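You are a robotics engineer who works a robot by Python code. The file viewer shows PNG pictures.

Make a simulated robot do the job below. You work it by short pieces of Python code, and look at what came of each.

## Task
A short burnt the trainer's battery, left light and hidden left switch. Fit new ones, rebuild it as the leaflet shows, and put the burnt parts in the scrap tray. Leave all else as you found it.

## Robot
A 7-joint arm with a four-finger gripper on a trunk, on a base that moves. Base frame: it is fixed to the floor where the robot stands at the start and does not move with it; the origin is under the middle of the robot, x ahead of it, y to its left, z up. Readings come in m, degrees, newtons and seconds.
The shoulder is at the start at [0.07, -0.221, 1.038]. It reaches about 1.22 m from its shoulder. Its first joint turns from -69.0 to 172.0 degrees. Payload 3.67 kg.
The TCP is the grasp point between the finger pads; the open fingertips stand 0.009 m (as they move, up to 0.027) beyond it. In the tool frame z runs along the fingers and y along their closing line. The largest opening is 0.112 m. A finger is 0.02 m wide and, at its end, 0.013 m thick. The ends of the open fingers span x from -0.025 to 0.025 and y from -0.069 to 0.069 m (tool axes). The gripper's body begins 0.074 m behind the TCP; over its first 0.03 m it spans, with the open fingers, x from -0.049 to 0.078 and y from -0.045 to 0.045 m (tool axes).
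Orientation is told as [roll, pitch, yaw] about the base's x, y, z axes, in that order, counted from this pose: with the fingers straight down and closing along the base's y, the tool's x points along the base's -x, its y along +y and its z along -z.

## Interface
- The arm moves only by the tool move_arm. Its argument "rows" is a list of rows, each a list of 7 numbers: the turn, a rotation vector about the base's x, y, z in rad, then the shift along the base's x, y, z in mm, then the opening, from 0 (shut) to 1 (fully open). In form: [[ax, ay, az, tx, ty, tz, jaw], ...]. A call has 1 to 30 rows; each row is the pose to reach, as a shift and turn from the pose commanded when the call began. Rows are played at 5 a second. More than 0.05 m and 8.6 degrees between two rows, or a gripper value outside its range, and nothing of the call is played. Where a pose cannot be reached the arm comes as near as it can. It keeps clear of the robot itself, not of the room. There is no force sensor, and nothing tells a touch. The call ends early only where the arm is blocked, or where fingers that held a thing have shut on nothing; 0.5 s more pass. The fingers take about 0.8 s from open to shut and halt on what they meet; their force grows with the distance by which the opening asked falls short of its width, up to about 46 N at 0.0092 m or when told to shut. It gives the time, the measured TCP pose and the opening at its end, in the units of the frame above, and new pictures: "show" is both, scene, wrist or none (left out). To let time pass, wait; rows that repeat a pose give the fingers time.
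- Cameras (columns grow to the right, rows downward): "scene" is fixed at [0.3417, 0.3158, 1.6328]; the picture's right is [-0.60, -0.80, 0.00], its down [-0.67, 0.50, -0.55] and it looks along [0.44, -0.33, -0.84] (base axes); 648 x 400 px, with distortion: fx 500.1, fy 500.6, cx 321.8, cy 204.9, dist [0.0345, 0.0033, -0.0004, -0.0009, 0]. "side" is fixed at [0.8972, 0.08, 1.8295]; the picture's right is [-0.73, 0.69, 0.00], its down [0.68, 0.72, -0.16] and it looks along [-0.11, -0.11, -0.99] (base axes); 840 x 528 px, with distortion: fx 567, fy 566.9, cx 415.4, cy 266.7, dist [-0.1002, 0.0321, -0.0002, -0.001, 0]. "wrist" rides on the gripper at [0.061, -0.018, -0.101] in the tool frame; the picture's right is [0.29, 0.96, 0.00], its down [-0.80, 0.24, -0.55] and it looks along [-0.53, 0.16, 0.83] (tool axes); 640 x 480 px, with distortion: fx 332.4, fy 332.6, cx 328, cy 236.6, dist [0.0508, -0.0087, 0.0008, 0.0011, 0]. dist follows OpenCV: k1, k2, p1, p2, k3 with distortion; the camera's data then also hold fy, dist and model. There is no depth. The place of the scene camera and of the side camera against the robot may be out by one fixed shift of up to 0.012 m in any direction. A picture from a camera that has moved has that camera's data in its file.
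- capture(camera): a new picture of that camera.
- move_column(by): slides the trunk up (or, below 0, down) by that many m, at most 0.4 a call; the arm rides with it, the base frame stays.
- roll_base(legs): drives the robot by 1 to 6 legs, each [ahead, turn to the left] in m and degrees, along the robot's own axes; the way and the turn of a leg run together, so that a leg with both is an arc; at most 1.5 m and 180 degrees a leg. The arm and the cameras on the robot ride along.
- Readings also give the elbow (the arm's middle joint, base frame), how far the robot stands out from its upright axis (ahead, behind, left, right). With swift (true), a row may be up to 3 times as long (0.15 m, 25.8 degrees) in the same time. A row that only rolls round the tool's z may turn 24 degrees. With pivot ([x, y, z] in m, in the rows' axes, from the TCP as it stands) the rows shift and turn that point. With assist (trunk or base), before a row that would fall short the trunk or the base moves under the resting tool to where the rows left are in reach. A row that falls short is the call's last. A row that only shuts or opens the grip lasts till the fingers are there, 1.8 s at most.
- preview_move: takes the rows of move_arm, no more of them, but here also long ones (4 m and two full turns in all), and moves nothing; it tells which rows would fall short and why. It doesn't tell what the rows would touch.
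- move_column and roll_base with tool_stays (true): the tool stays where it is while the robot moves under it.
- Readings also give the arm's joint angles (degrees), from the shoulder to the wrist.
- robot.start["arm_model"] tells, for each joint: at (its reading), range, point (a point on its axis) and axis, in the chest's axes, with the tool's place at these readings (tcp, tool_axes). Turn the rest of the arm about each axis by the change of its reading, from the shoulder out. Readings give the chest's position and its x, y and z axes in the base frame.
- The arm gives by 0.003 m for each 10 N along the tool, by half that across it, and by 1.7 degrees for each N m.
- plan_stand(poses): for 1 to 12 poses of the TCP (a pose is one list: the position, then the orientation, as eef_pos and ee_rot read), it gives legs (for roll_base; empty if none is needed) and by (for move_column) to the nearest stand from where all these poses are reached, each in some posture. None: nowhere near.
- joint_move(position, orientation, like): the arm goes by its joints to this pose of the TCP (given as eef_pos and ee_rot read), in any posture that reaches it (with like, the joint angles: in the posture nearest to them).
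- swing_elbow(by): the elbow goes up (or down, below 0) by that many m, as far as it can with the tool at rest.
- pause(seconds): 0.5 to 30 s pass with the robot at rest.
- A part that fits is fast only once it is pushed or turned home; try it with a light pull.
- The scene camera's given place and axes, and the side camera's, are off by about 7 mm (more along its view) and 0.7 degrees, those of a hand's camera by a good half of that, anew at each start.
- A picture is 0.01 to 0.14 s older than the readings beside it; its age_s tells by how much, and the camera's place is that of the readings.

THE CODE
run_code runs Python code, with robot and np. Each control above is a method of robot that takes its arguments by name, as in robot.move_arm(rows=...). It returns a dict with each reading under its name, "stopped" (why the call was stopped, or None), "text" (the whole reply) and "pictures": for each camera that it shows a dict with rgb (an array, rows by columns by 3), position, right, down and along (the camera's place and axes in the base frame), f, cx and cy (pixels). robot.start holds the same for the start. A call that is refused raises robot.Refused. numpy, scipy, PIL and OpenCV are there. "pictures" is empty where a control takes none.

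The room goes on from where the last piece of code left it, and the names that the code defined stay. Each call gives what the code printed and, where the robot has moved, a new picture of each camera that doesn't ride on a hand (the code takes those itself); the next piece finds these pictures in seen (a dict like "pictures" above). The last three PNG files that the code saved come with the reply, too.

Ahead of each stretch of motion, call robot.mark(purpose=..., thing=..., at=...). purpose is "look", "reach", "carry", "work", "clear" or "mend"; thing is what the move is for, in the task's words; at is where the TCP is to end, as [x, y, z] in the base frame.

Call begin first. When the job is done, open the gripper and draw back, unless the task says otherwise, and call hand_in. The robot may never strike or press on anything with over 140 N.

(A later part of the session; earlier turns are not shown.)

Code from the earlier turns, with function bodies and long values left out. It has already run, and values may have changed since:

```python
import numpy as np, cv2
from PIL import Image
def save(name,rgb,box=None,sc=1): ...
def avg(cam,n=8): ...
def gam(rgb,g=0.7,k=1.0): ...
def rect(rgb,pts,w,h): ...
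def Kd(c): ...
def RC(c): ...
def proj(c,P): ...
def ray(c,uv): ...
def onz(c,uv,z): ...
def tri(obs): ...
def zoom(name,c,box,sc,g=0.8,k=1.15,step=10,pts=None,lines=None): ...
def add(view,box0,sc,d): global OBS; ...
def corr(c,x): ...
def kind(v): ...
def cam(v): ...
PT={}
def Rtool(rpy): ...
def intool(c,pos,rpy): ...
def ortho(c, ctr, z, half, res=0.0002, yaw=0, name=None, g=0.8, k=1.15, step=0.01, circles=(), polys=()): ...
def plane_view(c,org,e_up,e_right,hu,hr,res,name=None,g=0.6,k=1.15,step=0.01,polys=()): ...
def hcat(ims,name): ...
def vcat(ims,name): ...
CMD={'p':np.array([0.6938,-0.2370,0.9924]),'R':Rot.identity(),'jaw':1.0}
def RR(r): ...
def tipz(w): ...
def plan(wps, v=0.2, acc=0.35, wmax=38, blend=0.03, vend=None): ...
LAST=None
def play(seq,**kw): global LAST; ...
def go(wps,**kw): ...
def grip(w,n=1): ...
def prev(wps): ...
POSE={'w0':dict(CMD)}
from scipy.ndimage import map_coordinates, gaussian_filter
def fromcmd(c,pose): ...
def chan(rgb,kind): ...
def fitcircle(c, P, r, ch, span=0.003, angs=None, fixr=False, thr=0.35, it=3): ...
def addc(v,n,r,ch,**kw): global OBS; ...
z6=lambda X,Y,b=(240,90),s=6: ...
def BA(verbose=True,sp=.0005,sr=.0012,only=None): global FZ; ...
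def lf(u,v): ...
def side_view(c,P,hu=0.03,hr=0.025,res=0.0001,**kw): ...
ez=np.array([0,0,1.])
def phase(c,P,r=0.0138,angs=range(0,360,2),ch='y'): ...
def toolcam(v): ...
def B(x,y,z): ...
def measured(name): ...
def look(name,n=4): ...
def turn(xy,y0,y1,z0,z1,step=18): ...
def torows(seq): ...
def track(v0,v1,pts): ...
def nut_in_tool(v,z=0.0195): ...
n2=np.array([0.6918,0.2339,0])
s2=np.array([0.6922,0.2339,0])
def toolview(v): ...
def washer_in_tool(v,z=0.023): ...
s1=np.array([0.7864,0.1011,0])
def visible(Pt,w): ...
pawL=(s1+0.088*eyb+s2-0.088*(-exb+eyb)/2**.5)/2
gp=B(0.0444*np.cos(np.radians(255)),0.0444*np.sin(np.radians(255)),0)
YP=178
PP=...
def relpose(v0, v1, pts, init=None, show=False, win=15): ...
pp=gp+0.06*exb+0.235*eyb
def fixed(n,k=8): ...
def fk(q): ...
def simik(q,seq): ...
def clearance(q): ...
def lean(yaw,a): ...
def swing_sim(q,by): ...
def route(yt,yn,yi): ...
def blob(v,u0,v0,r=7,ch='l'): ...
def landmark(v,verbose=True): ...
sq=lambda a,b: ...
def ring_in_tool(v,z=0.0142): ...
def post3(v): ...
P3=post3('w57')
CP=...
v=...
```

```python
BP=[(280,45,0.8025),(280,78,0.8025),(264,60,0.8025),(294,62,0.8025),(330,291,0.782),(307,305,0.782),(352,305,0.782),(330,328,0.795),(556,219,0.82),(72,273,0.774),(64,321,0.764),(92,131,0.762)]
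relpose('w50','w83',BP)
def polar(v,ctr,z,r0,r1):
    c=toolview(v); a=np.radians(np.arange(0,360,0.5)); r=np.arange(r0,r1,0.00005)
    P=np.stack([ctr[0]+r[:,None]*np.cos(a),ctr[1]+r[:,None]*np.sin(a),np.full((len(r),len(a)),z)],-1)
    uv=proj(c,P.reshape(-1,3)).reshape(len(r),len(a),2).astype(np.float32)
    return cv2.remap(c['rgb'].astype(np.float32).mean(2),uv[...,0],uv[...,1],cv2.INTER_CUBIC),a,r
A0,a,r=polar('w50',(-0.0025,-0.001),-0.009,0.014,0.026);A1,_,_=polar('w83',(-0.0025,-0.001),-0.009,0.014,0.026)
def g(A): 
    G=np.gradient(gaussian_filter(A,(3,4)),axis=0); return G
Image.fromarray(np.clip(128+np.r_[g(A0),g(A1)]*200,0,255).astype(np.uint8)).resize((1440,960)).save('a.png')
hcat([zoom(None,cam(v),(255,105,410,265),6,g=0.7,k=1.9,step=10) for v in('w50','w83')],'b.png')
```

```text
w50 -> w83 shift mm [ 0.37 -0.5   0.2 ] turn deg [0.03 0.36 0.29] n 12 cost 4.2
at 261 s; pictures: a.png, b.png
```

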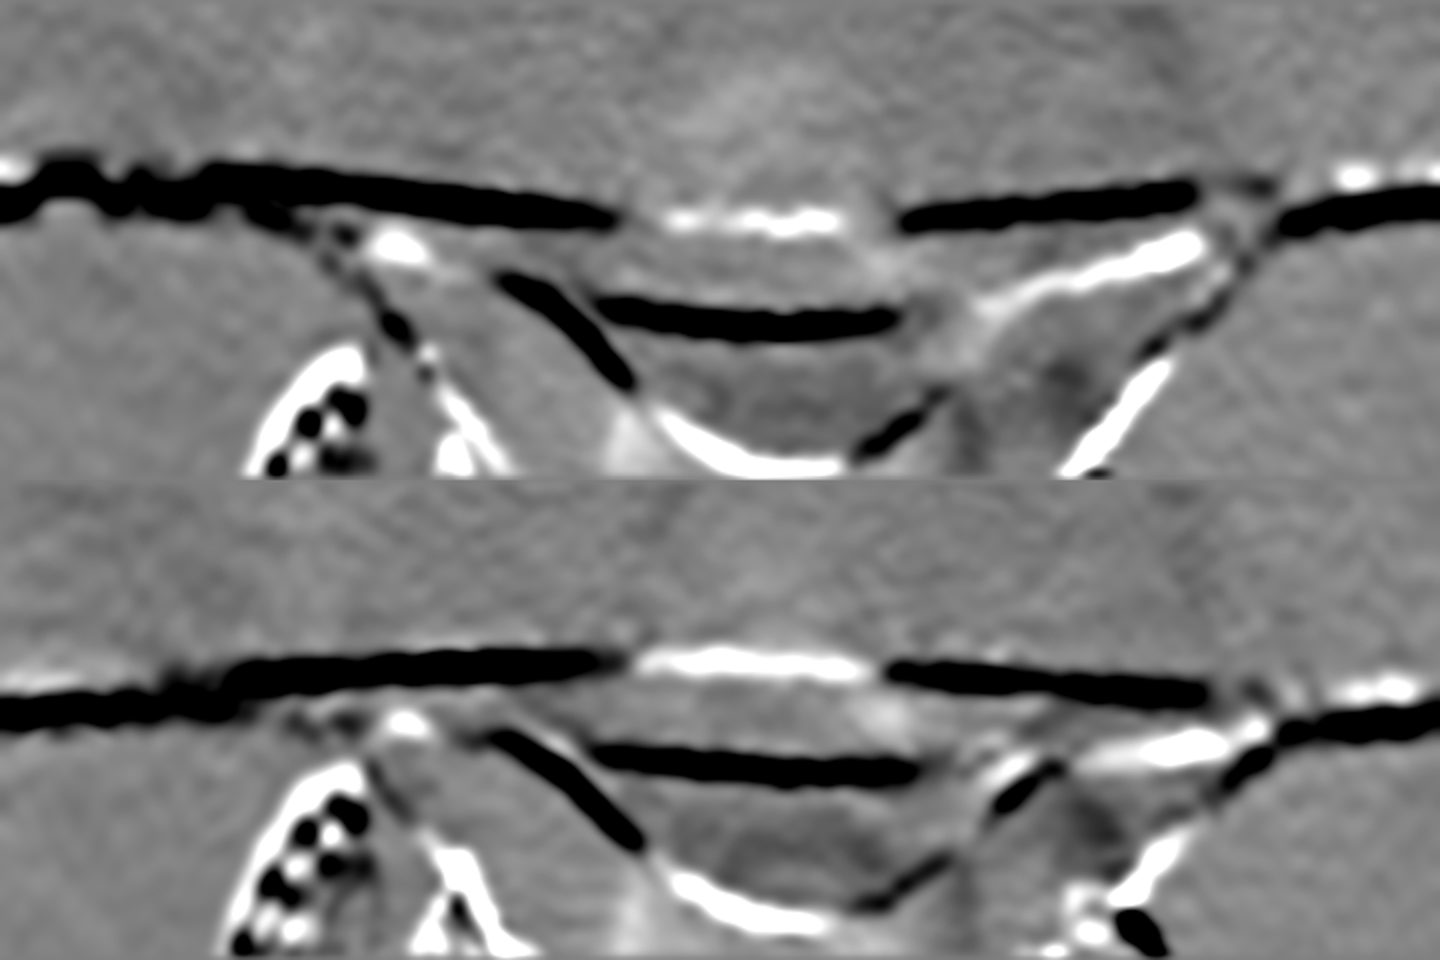

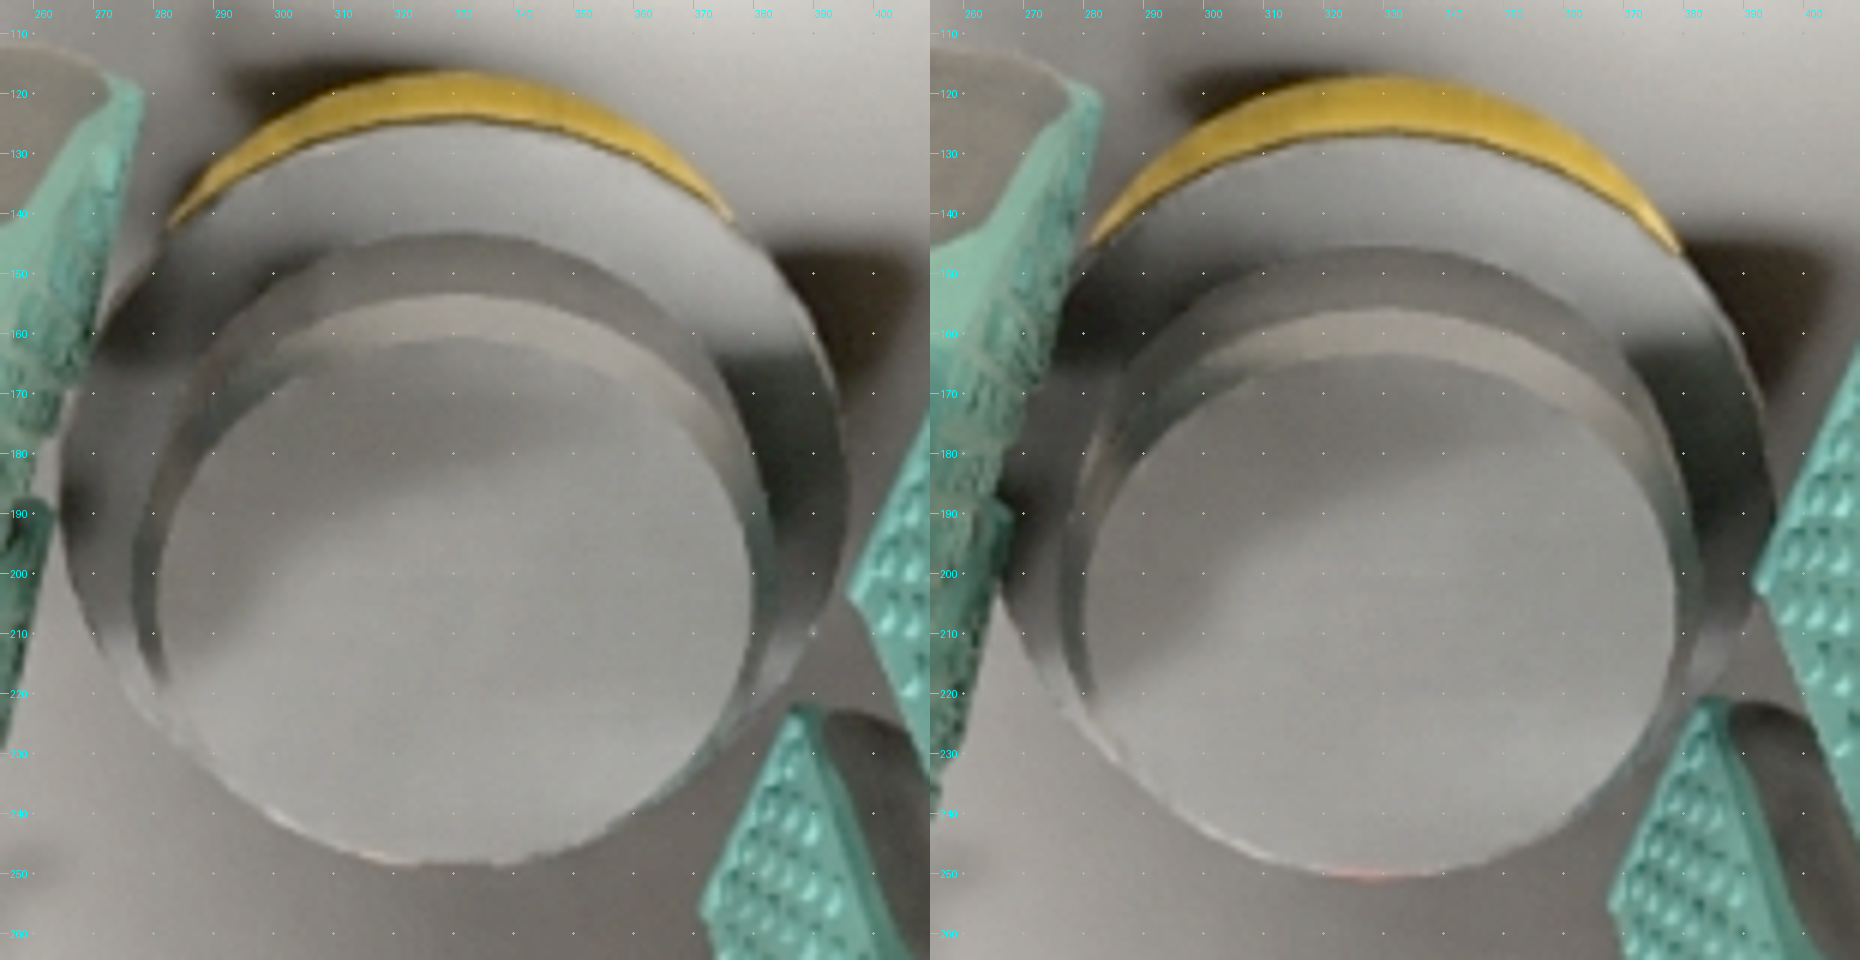

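```python
robot.mark(purpose='reach',thing='left target (paw)',at=[0.771,0.3851,0.8105])
go([((0.767,0.1872,0.872),None,0.052),(pp+ez*0.872,YP,0.028),(pp+ez*0.8103,None,None)],v=0.2,blend=0.022)
c=look('w84')
relpose('w44','w48',PP);relpose('w44','w84',PP)
hcat([zoom(None,cam(v),(0,0,640,480),1.5,step=40) for v in('w44','w84')],'a.png')
```

```text
t=264.3 rows=11 cmd=[0.771  0.3851 0.8103] rpy=[  0.   0. 178.] err_mm=[0.  0.1 0.9] err_deg=[-0.1  0.  -0.1] open=0.0285 j=[99.8, -17.0, 72.0, 53.2, -69.7, -79.4, -111.1] stopped=None
w84 meas - cmd [0.22 0.18 0.57] [-0.08  0.01 -0.11]
w44 -> w48 shift mm [ 0.41  0.27 -1.02] turn deg [-0.16 -0.06  1.16] n 16 cost 69.1
w44 -> w84 shift mm [-0.06  0.86 -2.17] turn deg [-0.08 -0.33  1.44] n 16 cost 52.1
at 264 s; pictures: scene, side, a.png
```

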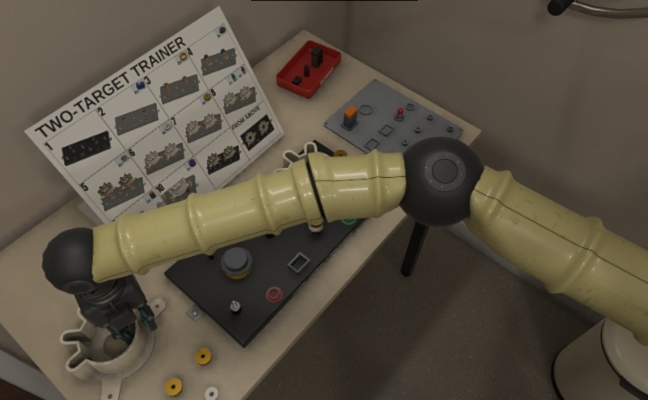

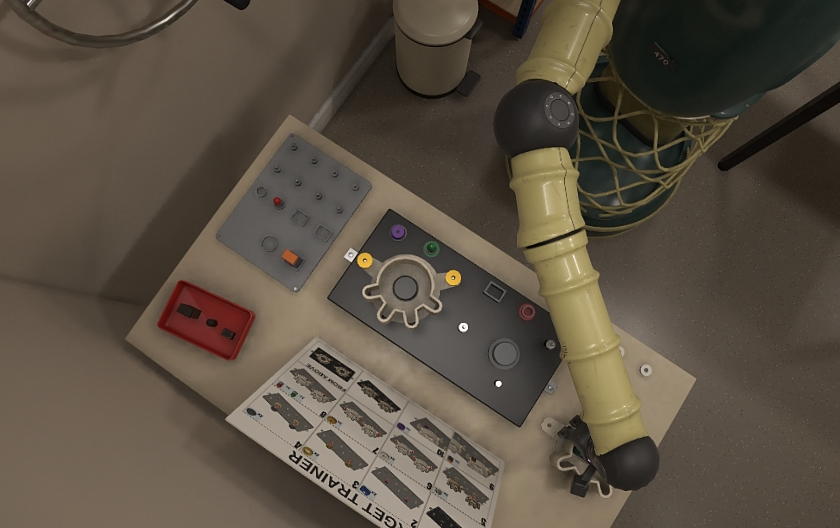

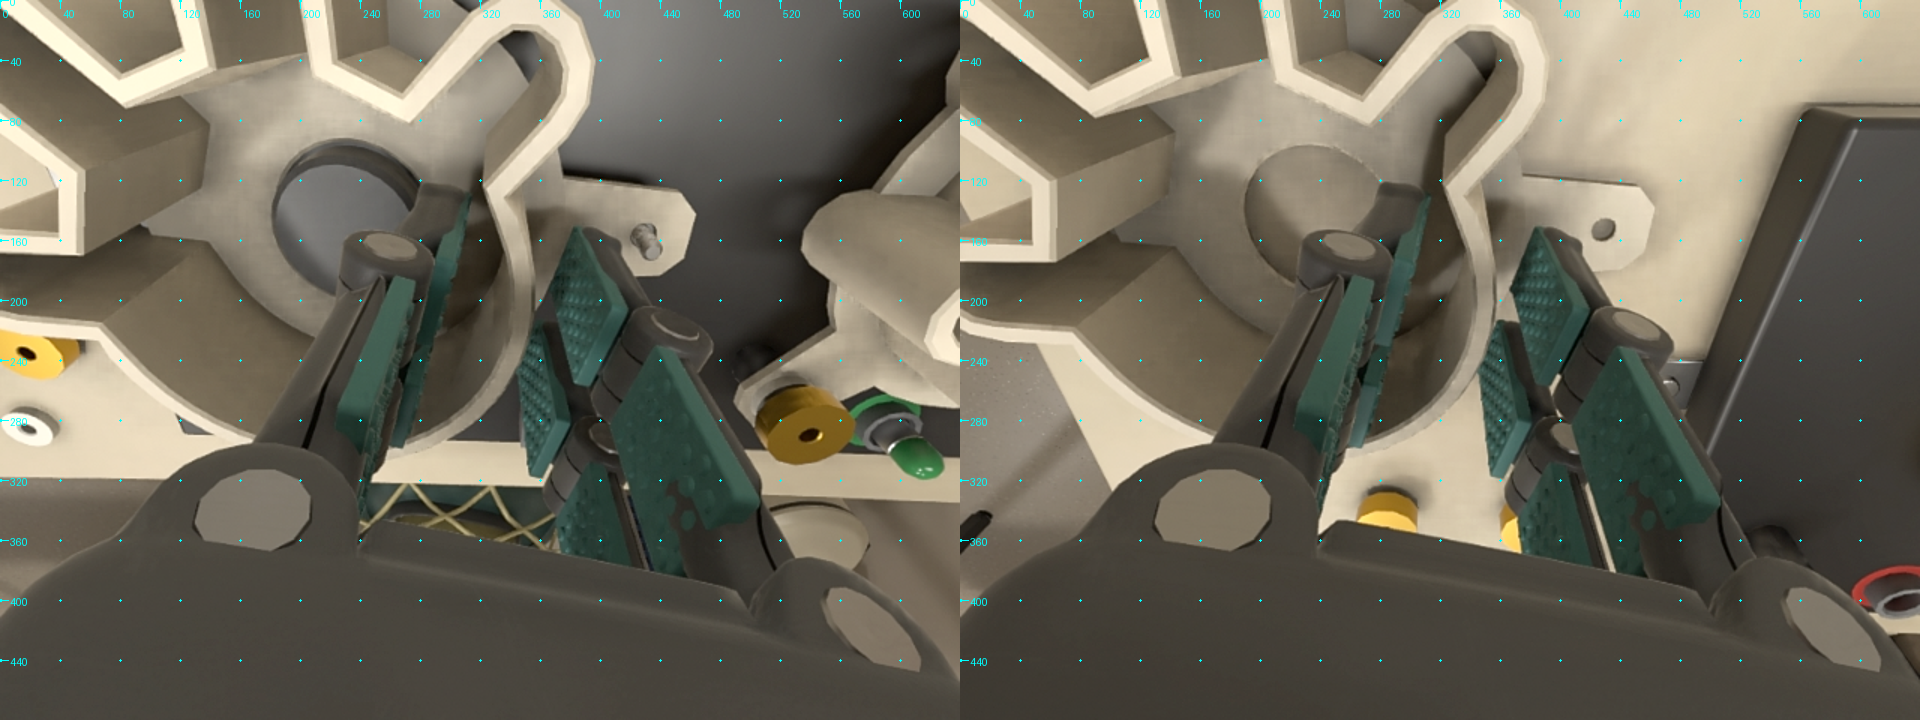

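```python
grip(0.003)
c=look('w85'); x=relpose('w44','w85',PP); relpose('w44','w46',PP)
assert 0.011<LAST['opening']<0.015
robot.mark(purpose='carry',thing='left target (paw)',at=[0.7651,0.1427,0.854])
yp=178.26-np.degrees(x[5]); print(yp)
go([(pp+ez*0.912,None,None),(gp+ez*0.912,yp,None),(gp+ez*0.883,None,None)],v=0.17,acc=0.3,blend=0.028)
c=look('w86'); x=relpose('w44','w86',PP,show=True)
hcat([zoom(None,cam(v),(0,0,640,480),1.5,step=40) for v in('w46','w86')],'a.png')
```

```text
t=265.0 rows=1 cmd=[0.771  0.3851 0.8103] rpy=[  0.   0. 178.] err_mm=[0.6 0.5 1.2] err_deg=[-0.1 -0.1 -0.2] open=0.0127 j=[99.8, -16.9, 71.9, 53.3, -69.7, -79.3, -111.0] stopped=None
w85 meas - cmd [0.35 0.31 1.07] [-0.08 -0.08 -0.16]
w44 -> w85 shift mm [ 0.22  0.33 -1.82] turn deg [-0.21 -0.21  0.99] n 16 cost 74.5
w44 -> w46 shift mm [0.23 0.08 0.13] turn deg [0.23 0.05 1.21] n 16 cost 6.4
177.27434844055182
t=268.2 rows=14 cmd=[0.7651 0.1427 0.883 ] rpy=[  0.    0.  177.3] err_mm=[-0.2 -2.6  1.4] err_deg=[0.01 0.3  0.13] open=0.0127 j=[108.2, 11.2, 72.7, 84.9, -70.5, -78.6, -108.4] stopped=None
w86 meas - cmd [ 0.11 -2.23  0.89] [0.04 0.18 0.14]
[0.98 0.94 0.95 0.95 0.84 0.96 0.96 0.96 0.98 0.86 0.91 0.95 0.98 0.97 0.98 0.98] [ 0.  -0.1 -0.1  0.1  0.2 -0.3  0.4  0.1 -0.3  0.3  0.1  0.1 -0.1 -0.1  0.  -0.1 -0.2  0.   0.1  0.1 -0.1 -0.  -0.2  0.2 -0.8 -0.3 -0.   0.4  0.3 -0.2  0.7
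 -0.1]
w44 -> w86 shift mm [ 0.23  0.13 -1.76] turn deg [ 0.06 -0.34  1.04] n 16 cost 8.5
at 268 s; pictures: scene, side, a.png
```

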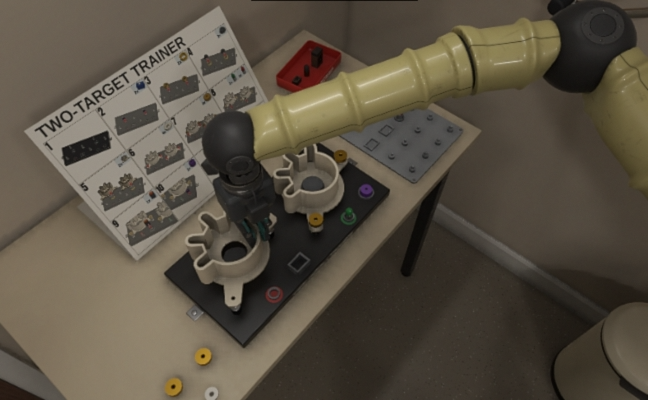

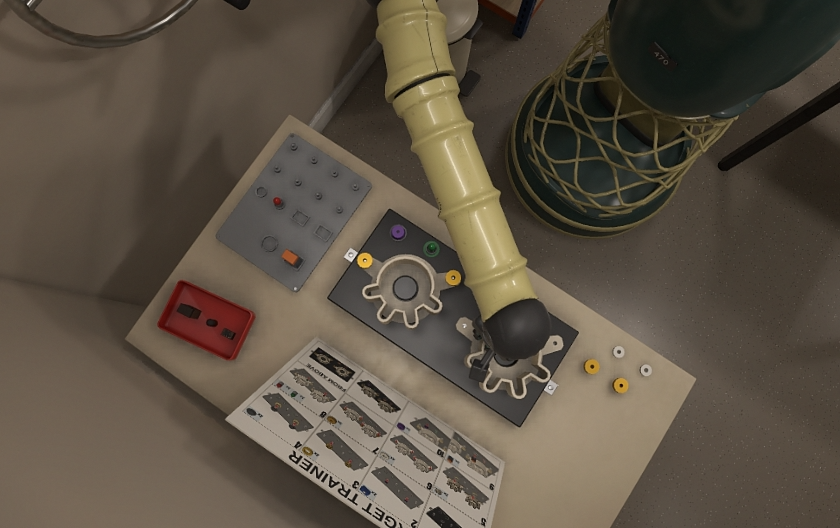

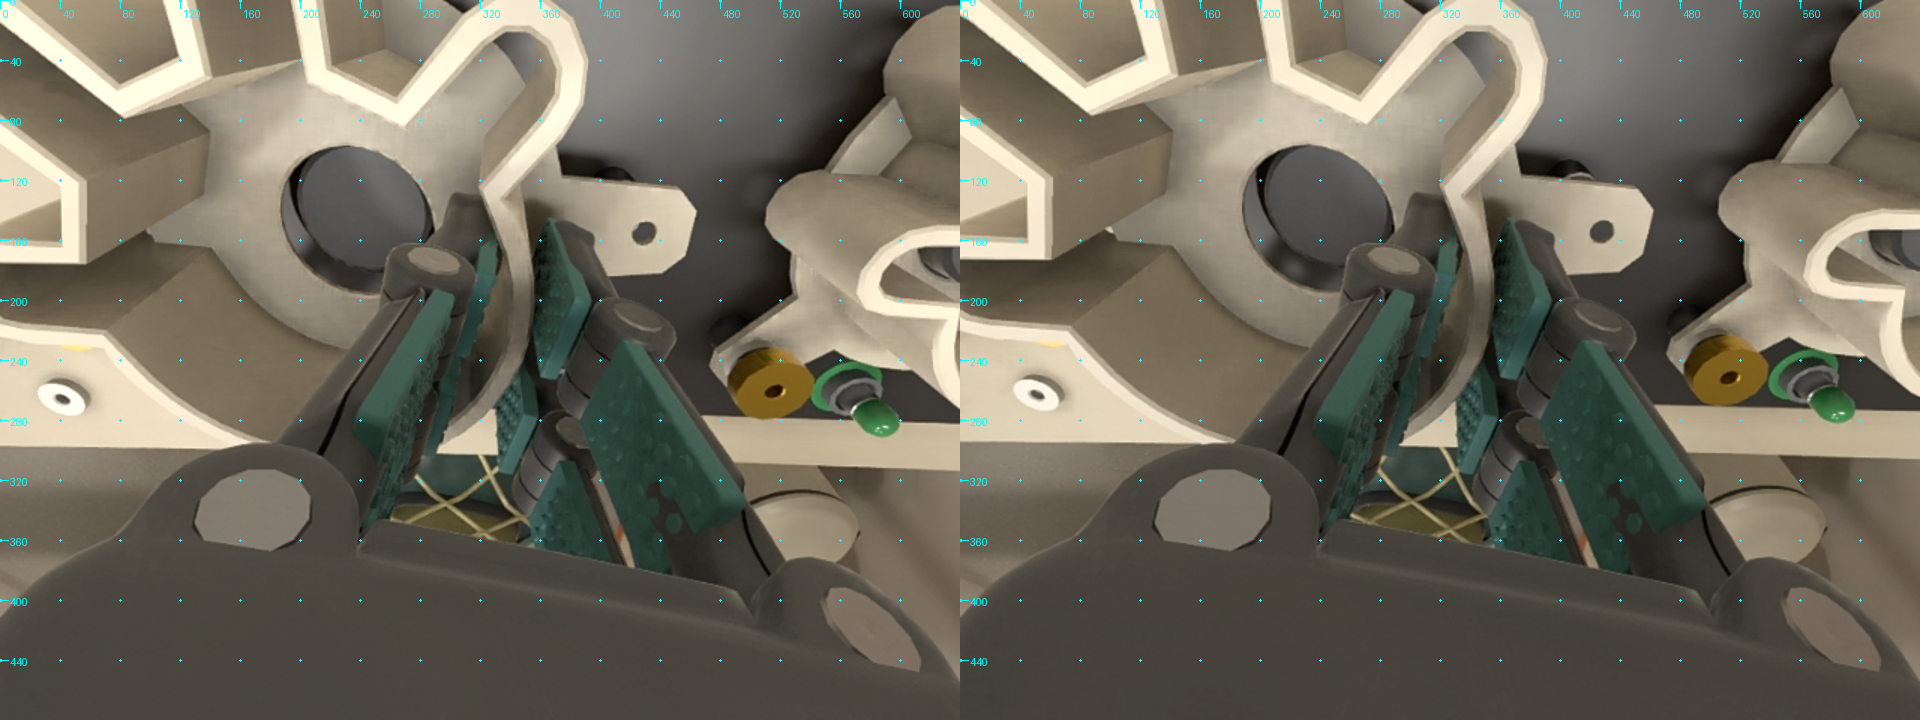

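```python
def patch(c,P,half,res=0.0002):
    a=np.arange(-half,half+1e-9,res); A,Bq=np.meshgrid(a,a,indexing='ij')
    Q=np.stack([P[0]+A,P[1]+Bq,np.full_like(A,P[2])],-1); uv=proj(c,Q.reshape(-1,3)).reshape(A.shape+(2,)).astype(np.float32)
    g=gaussian_filter(c['rgb'].astype(np.float32),(0.8,0.8,0)); G=np.sqrt(np.sqrt((np.gradient(g,axis=0)**2+np.gradient(g,axis=1)**2).sum(2))).astype(np.float32)
    return cv2.remap(G,uv[...,0],uv[...,1],cv2.INTER_CUBIC)
def worldshift(v0,v1,pts,half=0.007,S_=0.005,res=0.0002):
    c0,c1=cam(v0),cam(v1); out=[]
    for u,v,z in pts:
        P=onz(c0,np.array([u,v],float),z); m=cv2.matchTemplate(patch(c1,P,half+S_),patch(c0,P,half),cv2.TM_CCOEFF_NORMED)
        j,i=np.unravel_index(m.argmax(),m.shape); d=(np.array([j,i])-(m.shape[0]-1)/2)*res
        out.append((P,d,m.max())); print(v1,np.round(P,4),np.round(d*1000,1),round(float(m.max()),2))
    return out
LM=[(540,290,0.8263),(20,285,0.764),(490,268,0.8068),(608,268,0.7815),(600,301,0.7812),(590,288,0.795),(612,308,0.822)]
for v in('w45','w46','w86'): worldshift('w44',v,LM); print(np.round(POSE[v]['m']['p'],4),POSE[v]['m']['R'].as_euler('xyz',degrees=True).round(2))
print(LAST['text'])
s=fixed('side'); sc=fixed('scene')
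hcat([zoom(None,s,(440,290,590,410),6,step=10),zoom(None,sc,(180,195,300,325),6,step=10)],'a.png')
```

```text
w45 [0.7406 0.0243 0.8263] [ 0.6 -0.4] 0.99
w45 [0.6014 0.3395 0.764 ] [ 1.2 -1.8] 0.99
w45 [0.7347 0.0402 0.8068] [ 0.6 -0.4] 0.86
w45 [ 0.7388 -0.0517  0.7815] [ 0.6 -0.4] 1.0
w45 [ 0.7121 -0.0674  0.7812] [ 0.8 -0.4] 0.99
w45 [ 0.7292 -0.0362  0.795 ] [ 0.8 -0.4] 0.97
w45 [ 0.7365 -0.0239  0.822 ] [ 0.8 -0.2] 0.99
[0.7662 0.1426 0.8526] [ -0.11  -0.16 178.04]
w46 [0.7406 0.0243 0.8263] [0.6 0.6] 0.99
w46 [0.6014 0.3395 0.764 ] [ 1.6 -0.8] 0.99
w46 [0.7347 0.0402 0.8068] [0.4 0.2] 0.84
w46 [ 0.7388 -0.0517  0.7815] [2.  2.2] 0.86
w46 [ 0.7121 -0.0674  0.7812] [1.2 3.4] 0.82
w46 [ 0.7292 -0.0362  0.795 ] [ 0.  -0.2] 0.78
w46 [ 0.7365 -0.0239  0.822 ] [-0.6 -1.4] 0.94
[0.7662 0.1425 0.8767] [  0.12  -0.1  178.2 ]
w86 [0.7406 0.0243 0.8263] [-0.4 -1.4] 0.98
w86 [0.6014 0.3395 0.764 ] [ 0.2 -1.8] 0.99
w86 [0.7347 0.0402 0.8068] [-0.8 -1.8] 0.84
w86 [ 0.7388 -0.0517  0.7815] [1.4 0.8] 0.8
w86 [ 0.7121 -0.0674  0.7812] [2.2 2.6] 0.74
w86 [ 0.7292 -0.0362  0.795 ] [-1.2 -2.6] 0.8
w86 [ 0.7365 -0.0239  0.822 ] [-2.2 -4.6] 0.93
[0.7653 0.1404 0.8839] [ -0.03  -0.18 177.41]
clock: 268.2
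eef_pos: [0.7649, 0.1401, 0.8844]
ee_rot: [0.0, -0.3, 177.4]
opening: 0.0127
joint angles: [108.2, 11.2, 72.7, 84.9, -70.5, -78.6, -108.4]
elbow: [0.565, -0.2899, 1.1897]
joints allow a turn about the tool's z of: [310.0, -60.0]
trunk travel left (down, up): [-0.486, 0.354]
robot x, y, heading: [-0.001, -0.0004, 0.0]
stands out: [0.854, 0.28, 0.3, 0.374]
chest position: [0.0004, 0.0005, 1.0388]
chest axes: [[1.0, -0.0002, -0.0004], [0.0002, 1.0, 0.0001], [0.0004, -0.0001, 1.0]]
at 268 s; pictures: a.png
```

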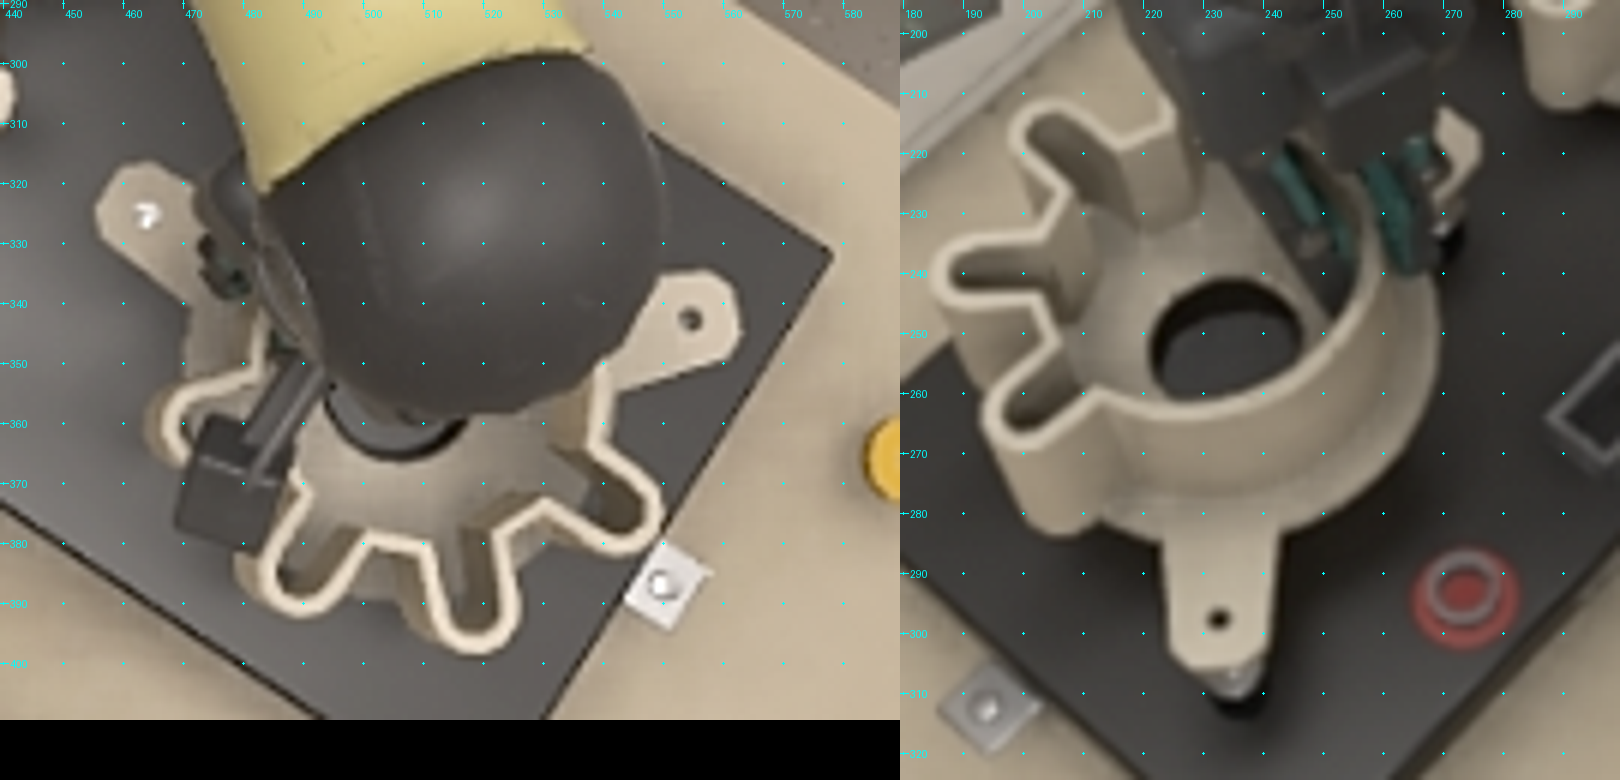

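```python
c=look('w87'); worldshift('w44','w87',LM[:3]); print(np.round(POSE['w87']['m']['p'],4),POSE['w87']['m']['R'].as_euler('xyz',degrees=True).round(2), POSE['w44']['m']['R'].as_euler('xyz',degrees=True).round(2))
zh=0.8068+(POSE['w87']['m']['p'][2]-0.8536)-0.0018
def blob(c,u,v,r=4,dark=True):
    g=c['rgb'].astype(float).mean(2); u0,v0=int(round(u)),int(round(v)); G=g[v0-r:v0+r+1,u0-r:u0+r+1]; yy,xx=np.mgrid[-r:r+1,-r:r+1]
    bg=np.median(G[np.hypot(xx,yy)>=r-0.5]); w=np.clip((bg-G) if dark else (G-bg),0,None); w=np.clip(w-0.25*w.max(),0,0.4*w.max())*(np.hypot(xx,yy)<=r)
    return np.array([u0+(w*xx).sum()/w.sum(),v0+(w*yy).sum()/w.sum()])
uo=blob(s,554.4,342.7); print('outer hole side',uo,onz(s,uo,zh-0.002),'s2',s2,'n2',n2)
uo2=blob(sc,232.5,297.6); print('outer hole scene',uo2,onz(sc,uo2,zh), tri([(s,uo),(sc,uo2)]))
ui=blob(c,428,154,r=12); print('inner hole wrist',ui,onz(c,ui,zh),'s1',s1)
print('stud tip in w44',onz(cam('w44'),np.array([435,166.]),0.820), 'hole w44',onz(cam('w44'),np.array([428.3,157.]),0.8068))
print({k:np.round(v,4) for k,v in PT.items()})
hcat([zoom(None,cam(v),(400,120,470,190),12,step=10) for v in('w44','w87')],'a.png')
```

```text
w87 meas - cmd [ 0.11 -2.23  0.89] [0.04 0.18 0.14]
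w87 [0.7406 0.0243 0.8263] [-0.4 -1.4] 0.98
w87 [0.6014 0.3395 0.764 ] [ 0.2 -1.8] 0.99
w87 [0.7347 0.0402 0.8068] [-0.8 -1.8] 0.83
[0.7653 0.1404 0.8839] [ -0.03  -0.18 177.41] [ -0.04  -0.14 178.26]
outer hole side [554.7436 342.6926] [0.691  0.2329 0.8333] s2 [0.6922 0.2339 0.    ] n2 [0.6918 0.2339 0.    ]
outer hole scene [232.6824 297.7754] [0.6923 0.2323 0.8353] (array([0.6917, 0.2324, 0.8366]), [array([0., 0.]), array([ 0., -0.])])
inner hole wrist [427.4934 154.0297] [0.7861 0.099  0.8353] s1 [0.7864 0.1011 0.    ]
stud tip in w44 [0.7873 0.1022 0.82  ] hole w44 [0.7866 0.1014 0.8068]
{'bBL': array([0.8355, 0.3033, 0.7808]), 'bBR': array([ 0.9311, -0.113 ,  0.7807]), 'bFL': array([0.6335, 0.2568, 0.7807]), 'bFR': array([ 0.7297, -0.1586,  0.7808]), 'buz': array([ 0.7512, -0.1112,  0.7985]), 'capL': array([0.7671, 0.1865, 0.8135]), 'gring': array([ 0.7261, -0.0464,  0.7811]), 'hole': array([ 0.9438, -0.2703,  0.7667]), 'nLL': array([0.6922, 0.2338, 0.8259]), 'nLR': array([0.7866, 0.101 , 0.8261]), 'nRL': array([0.7406, 0.024 , 0.8263]), 'nRR': array([ 0.8348, -0.1083,  0.8259]), 'nbat': array([ 0.9307, -0.2114,  0.8095]), 'obat': array([0.6988, 0.094 , 0.8233]), 'p01': array([ 0.7699, -0.3359,  0.7772]), 'p02': array([ 0.7584, -0.2866,  0.7772]), 'p03': array([ 0.7475, -0.2381,  0.7772]), 'p11': array([ 0.8233, -0.3234,  0.7772]), 'p12': array([ 0.812 , -0.2747,  0.7772]), 'p13': array([ 0.8007, -0.226 ,  0.7772]), 'pBL': array([ 0.9655, -0.1703,  0.765 ]), 'pBR': array([ 1.0069, -0.3518,  0.7652]), 'pFL': array([ 0.7256, -0.2246,  0.7651]), 'pFR': array([ 0.7662, -0.4069,  0.7653]), 'rring': array([0.678 , 0.1633, 0.7812]), 'sq1': array([ 0.8669, -0.2677,  0.7667]), 'sq2': array([ 0.8546, -0.214 ,  0.7667]), 'sww': array([ 0.9392, -0.3506,  0.7801]), 'tabL': array([0.7413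, 0.2955, 0.7633]), 'tabR': array([ 0.8434, -0.1465,  0.7633]), 'tcorner': array([ 0.7396, -0.4493,  0.7583]), 'bi1': array([0.7022, 0.0825, 0.747 ]), 'bi2': array([0.6839, 0.1051, 0.802 ]), 'bs1': array([0.6894, 0.0743, 0.7971]), 'bs2': array([0.6817, 0.1081, 0.7968]), 'bs3': array([0.7066, 0.1138, 0.7967]), 'bs4': array([0.7146, 0.0799, 0.7968]), 'dA': array([0.7731, 0.1847, 0.7961]), 'dB': array([0.7711, 0.1825, 0.7961]), 'dC': array([0.7709, 0.1889, 0.7962]), 'pk1': array([0.778 , 0.1763, 0.7872]), 'sw1': array([0.7758, 0.1776, 0.7947]), 'sw2': array([0.7624, 0.1747, 0.7947]), 'sw3': array([0.7575, 0.196 , 0.7947]), 'sw4': array([0.7709, 0.1988, 0.7949])}
at 268 s; pictures: a.png
```

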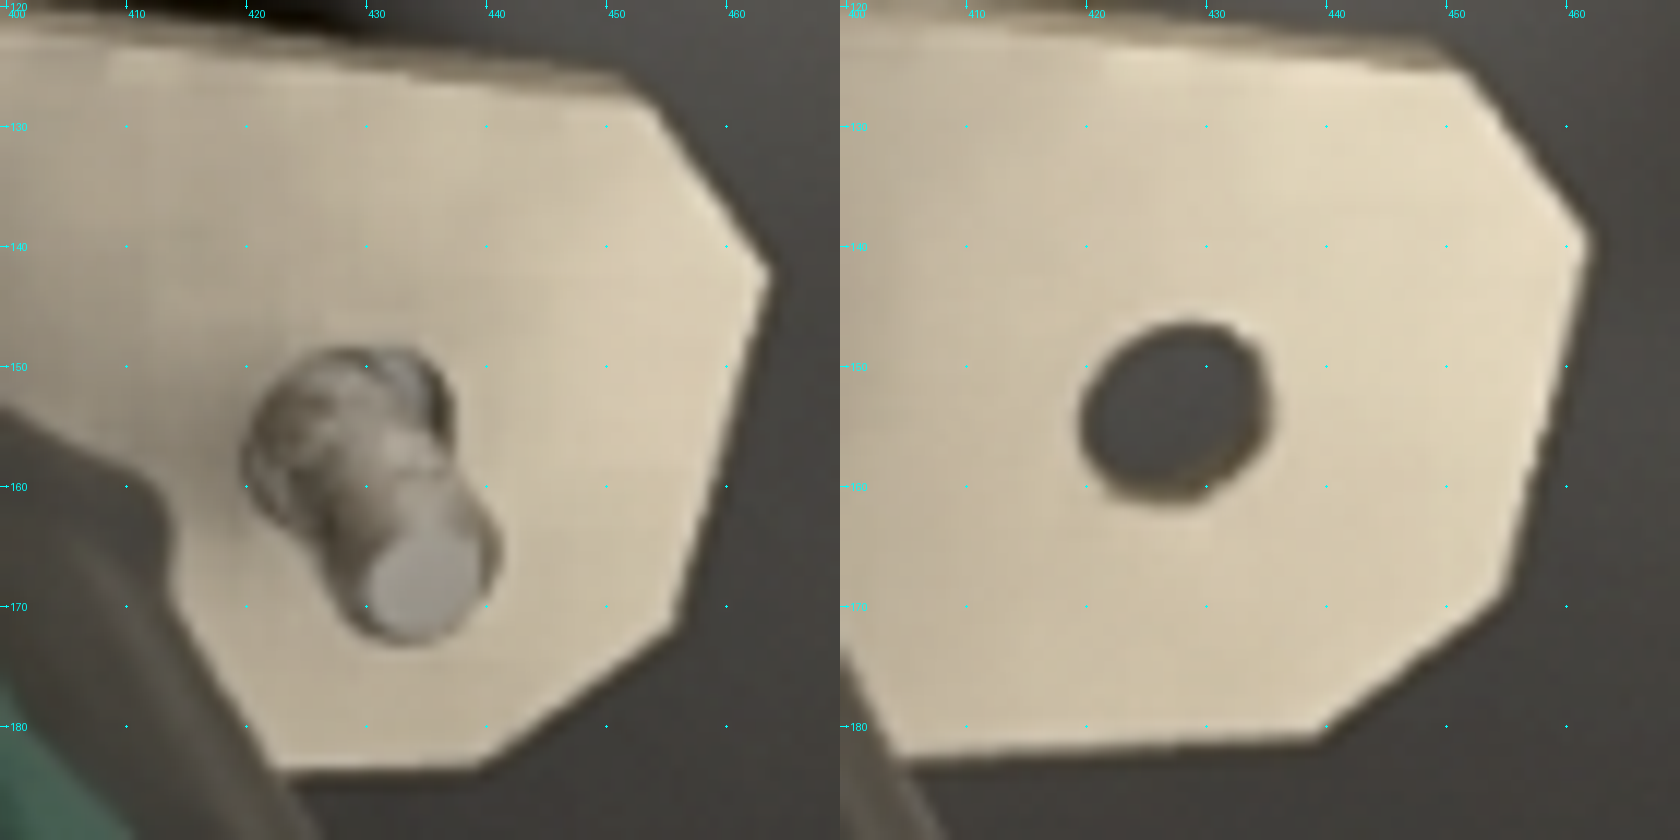

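```python
gq=gp+np.array([0.0003,0.0011,0]); yq=yp-0.2
go([(gq+ez*0.8755,yq,None)],v=0.04)
def pawcheck(v):
    c=look(v); o=worldshift('w44',v,LM[:2]); m=POSE[v]['m']; d=0.625*o[0][1]+0.375*o[1][1]
    print('true tcp',np.round(m['p'][:2]-d,4),'aim (0.7658,0.1429) yaw',m['R'].as_euler('xyz',degrees=True).round(2))
    zh=0.8068+(m['p'][2]-0.8536)-0.0018; s=fixed('side'); sc=fixed('scene')
    uo=blob(s,*proj(s,s2+ez*zh)[0]); uo2=blob(sc,*proj(sc,s2+ez*zh)[0]); print('outer hole',tri([(s,uo),(sc,uo2)]),zh,PT['nLL'])
    ui=blob(c,428,154,r=12); print('inner hole',onz(c,ui,zh)[:2]-(0.75*o[0][1]+0.25*o[1][1]))
    hcat([zoom(None,s,(440,290,590,410),6,step=10),zoom(None,c,(160,70,480,250),3,step=20)],'a.png')
pawcheck('w88')
```

```text
t=268.9 rows=2 cmd=[0.7654 0.1438 0.8755] rpy=[  0.    0.  177.1] err_mm=[-0.8 -1.3  0. ] err_deg=[0.01 0.3  0.33] open=0.0127 j=[107.8, 11.0, 72.2, 85.0, -70.7, -78.0, -108.3] stopped=None
w88 meas - cmd [-0.45 -0.57 -0.2 ] [0.03 0.19 0.31]
w88 [0.7406 0.0243 0.8263] [-0.4  0.4] 0.98
w88 [0.6014 0.3395 0.764 ] [ 0.6 -0.6] 0.99
true tcp [0.765  0.1432] aim (0.7658,0.1429) yaw [ -0.02  -0.19 177.39]
outer hole (array([0.6914, 0.2339, 0.8301]), [array([-0., -0.]), array([-0.,  0.])]) 0.826697385858167 [0.6922 0.2338 0.8259]
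inner hole [0.7857 0.1012]
at 269 s; pictures: scene, side, a.png
```

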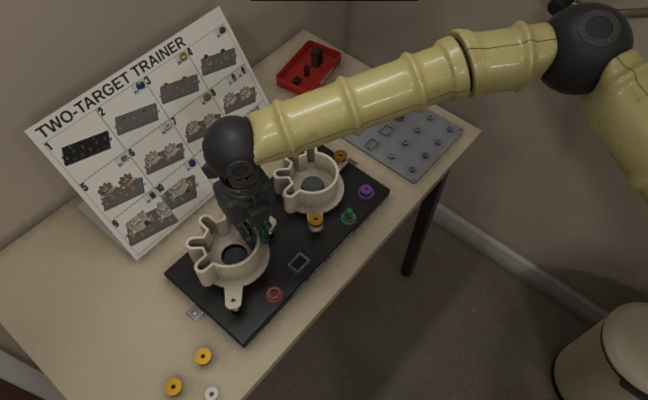

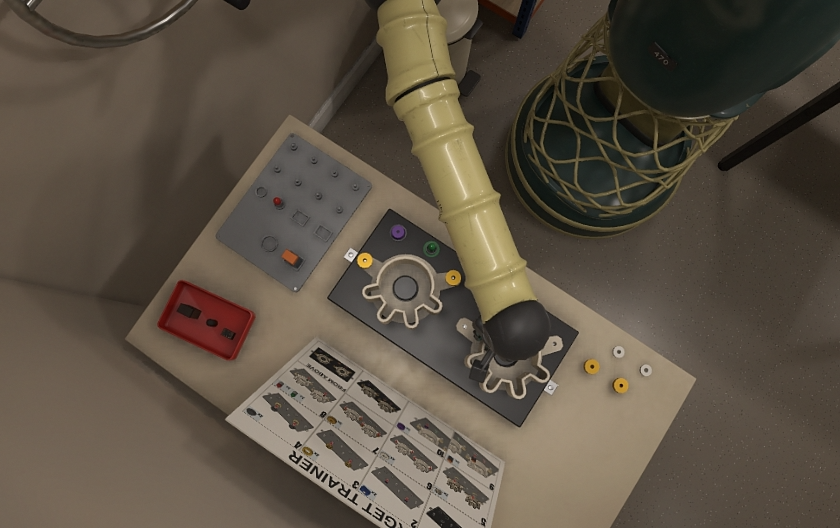

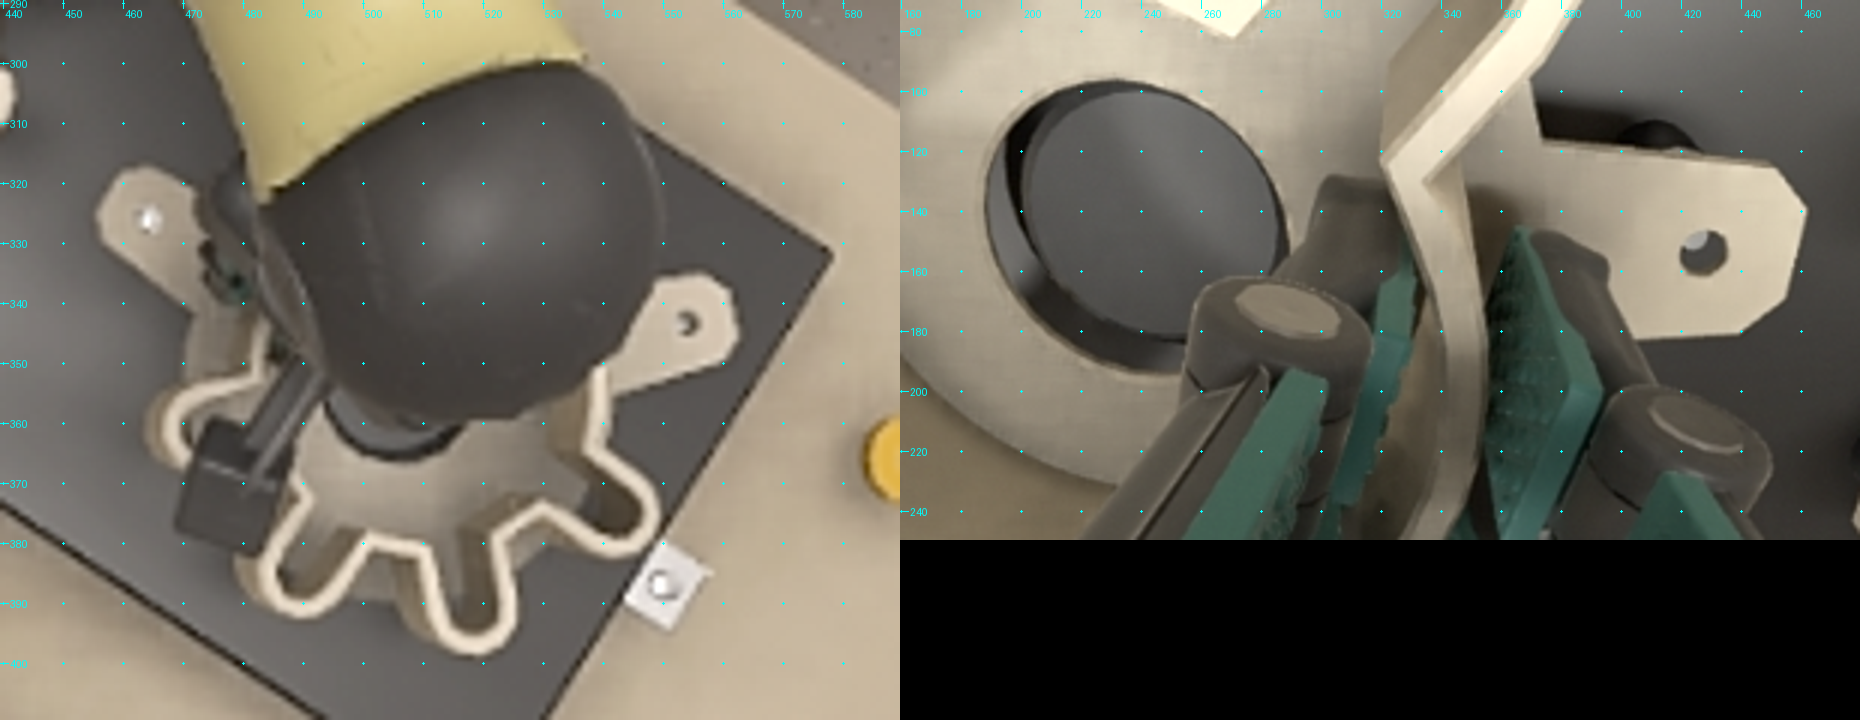

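```python
gq2=gq+np.array([0.0007,-0.0002,0])
go([(gq2+ez*0.8725,yq-0.1,None),(gq2+ez*0.8553,None,None)],v=0.022,blend=0.001)
c=look('w89'); relpose('w44','w89',PP); worldshift('w44','w89',LM[:3]); s=fixed('side'); sc=fixed('scene')
hcat([zoom(None,s,(440,290,590,410),6,step=10),zoom(None,sc,(180,200,300,325),6,step=10)],'a.png')
hcat([zoom(None,cam(v),(160,70,480,250),3,step=20) for v in('w44','w89')],'b.png')
```

```text
t=270.3 rows=5 cmd=[0.7661 0.1436 0.8553] rpy=[  0.   0. 177.] err_mm=[ 0.7 -0.5  1.1] err_deg=[-0.08  0.3   0.23] open=0.0127 j=[106.5, 10.9, 71.7, 84.9, -71.9, -77.2, -107.7] stopped=None
w89 meas - cmd [ 0.15 -0.64  0.37] [-0.06  0.22  0.19]
w44 -> w89 shift mm [ 0.18  0.15 -1.72] turn deg [ 0.09 -0.35  1.11] n 16 cost 11.1
w89 [0.7406 0.0243 0.8263] [0. 0.] 0.99
w89 [0.6014 0.3395 0.764 ] [ 0.4 -0.8] 0.99
w89 [0.7347 0.0402 0.8068] [-0.2 -0.2] 0.87
at 270 s; pictures: scene, side, a.png, b.png
```

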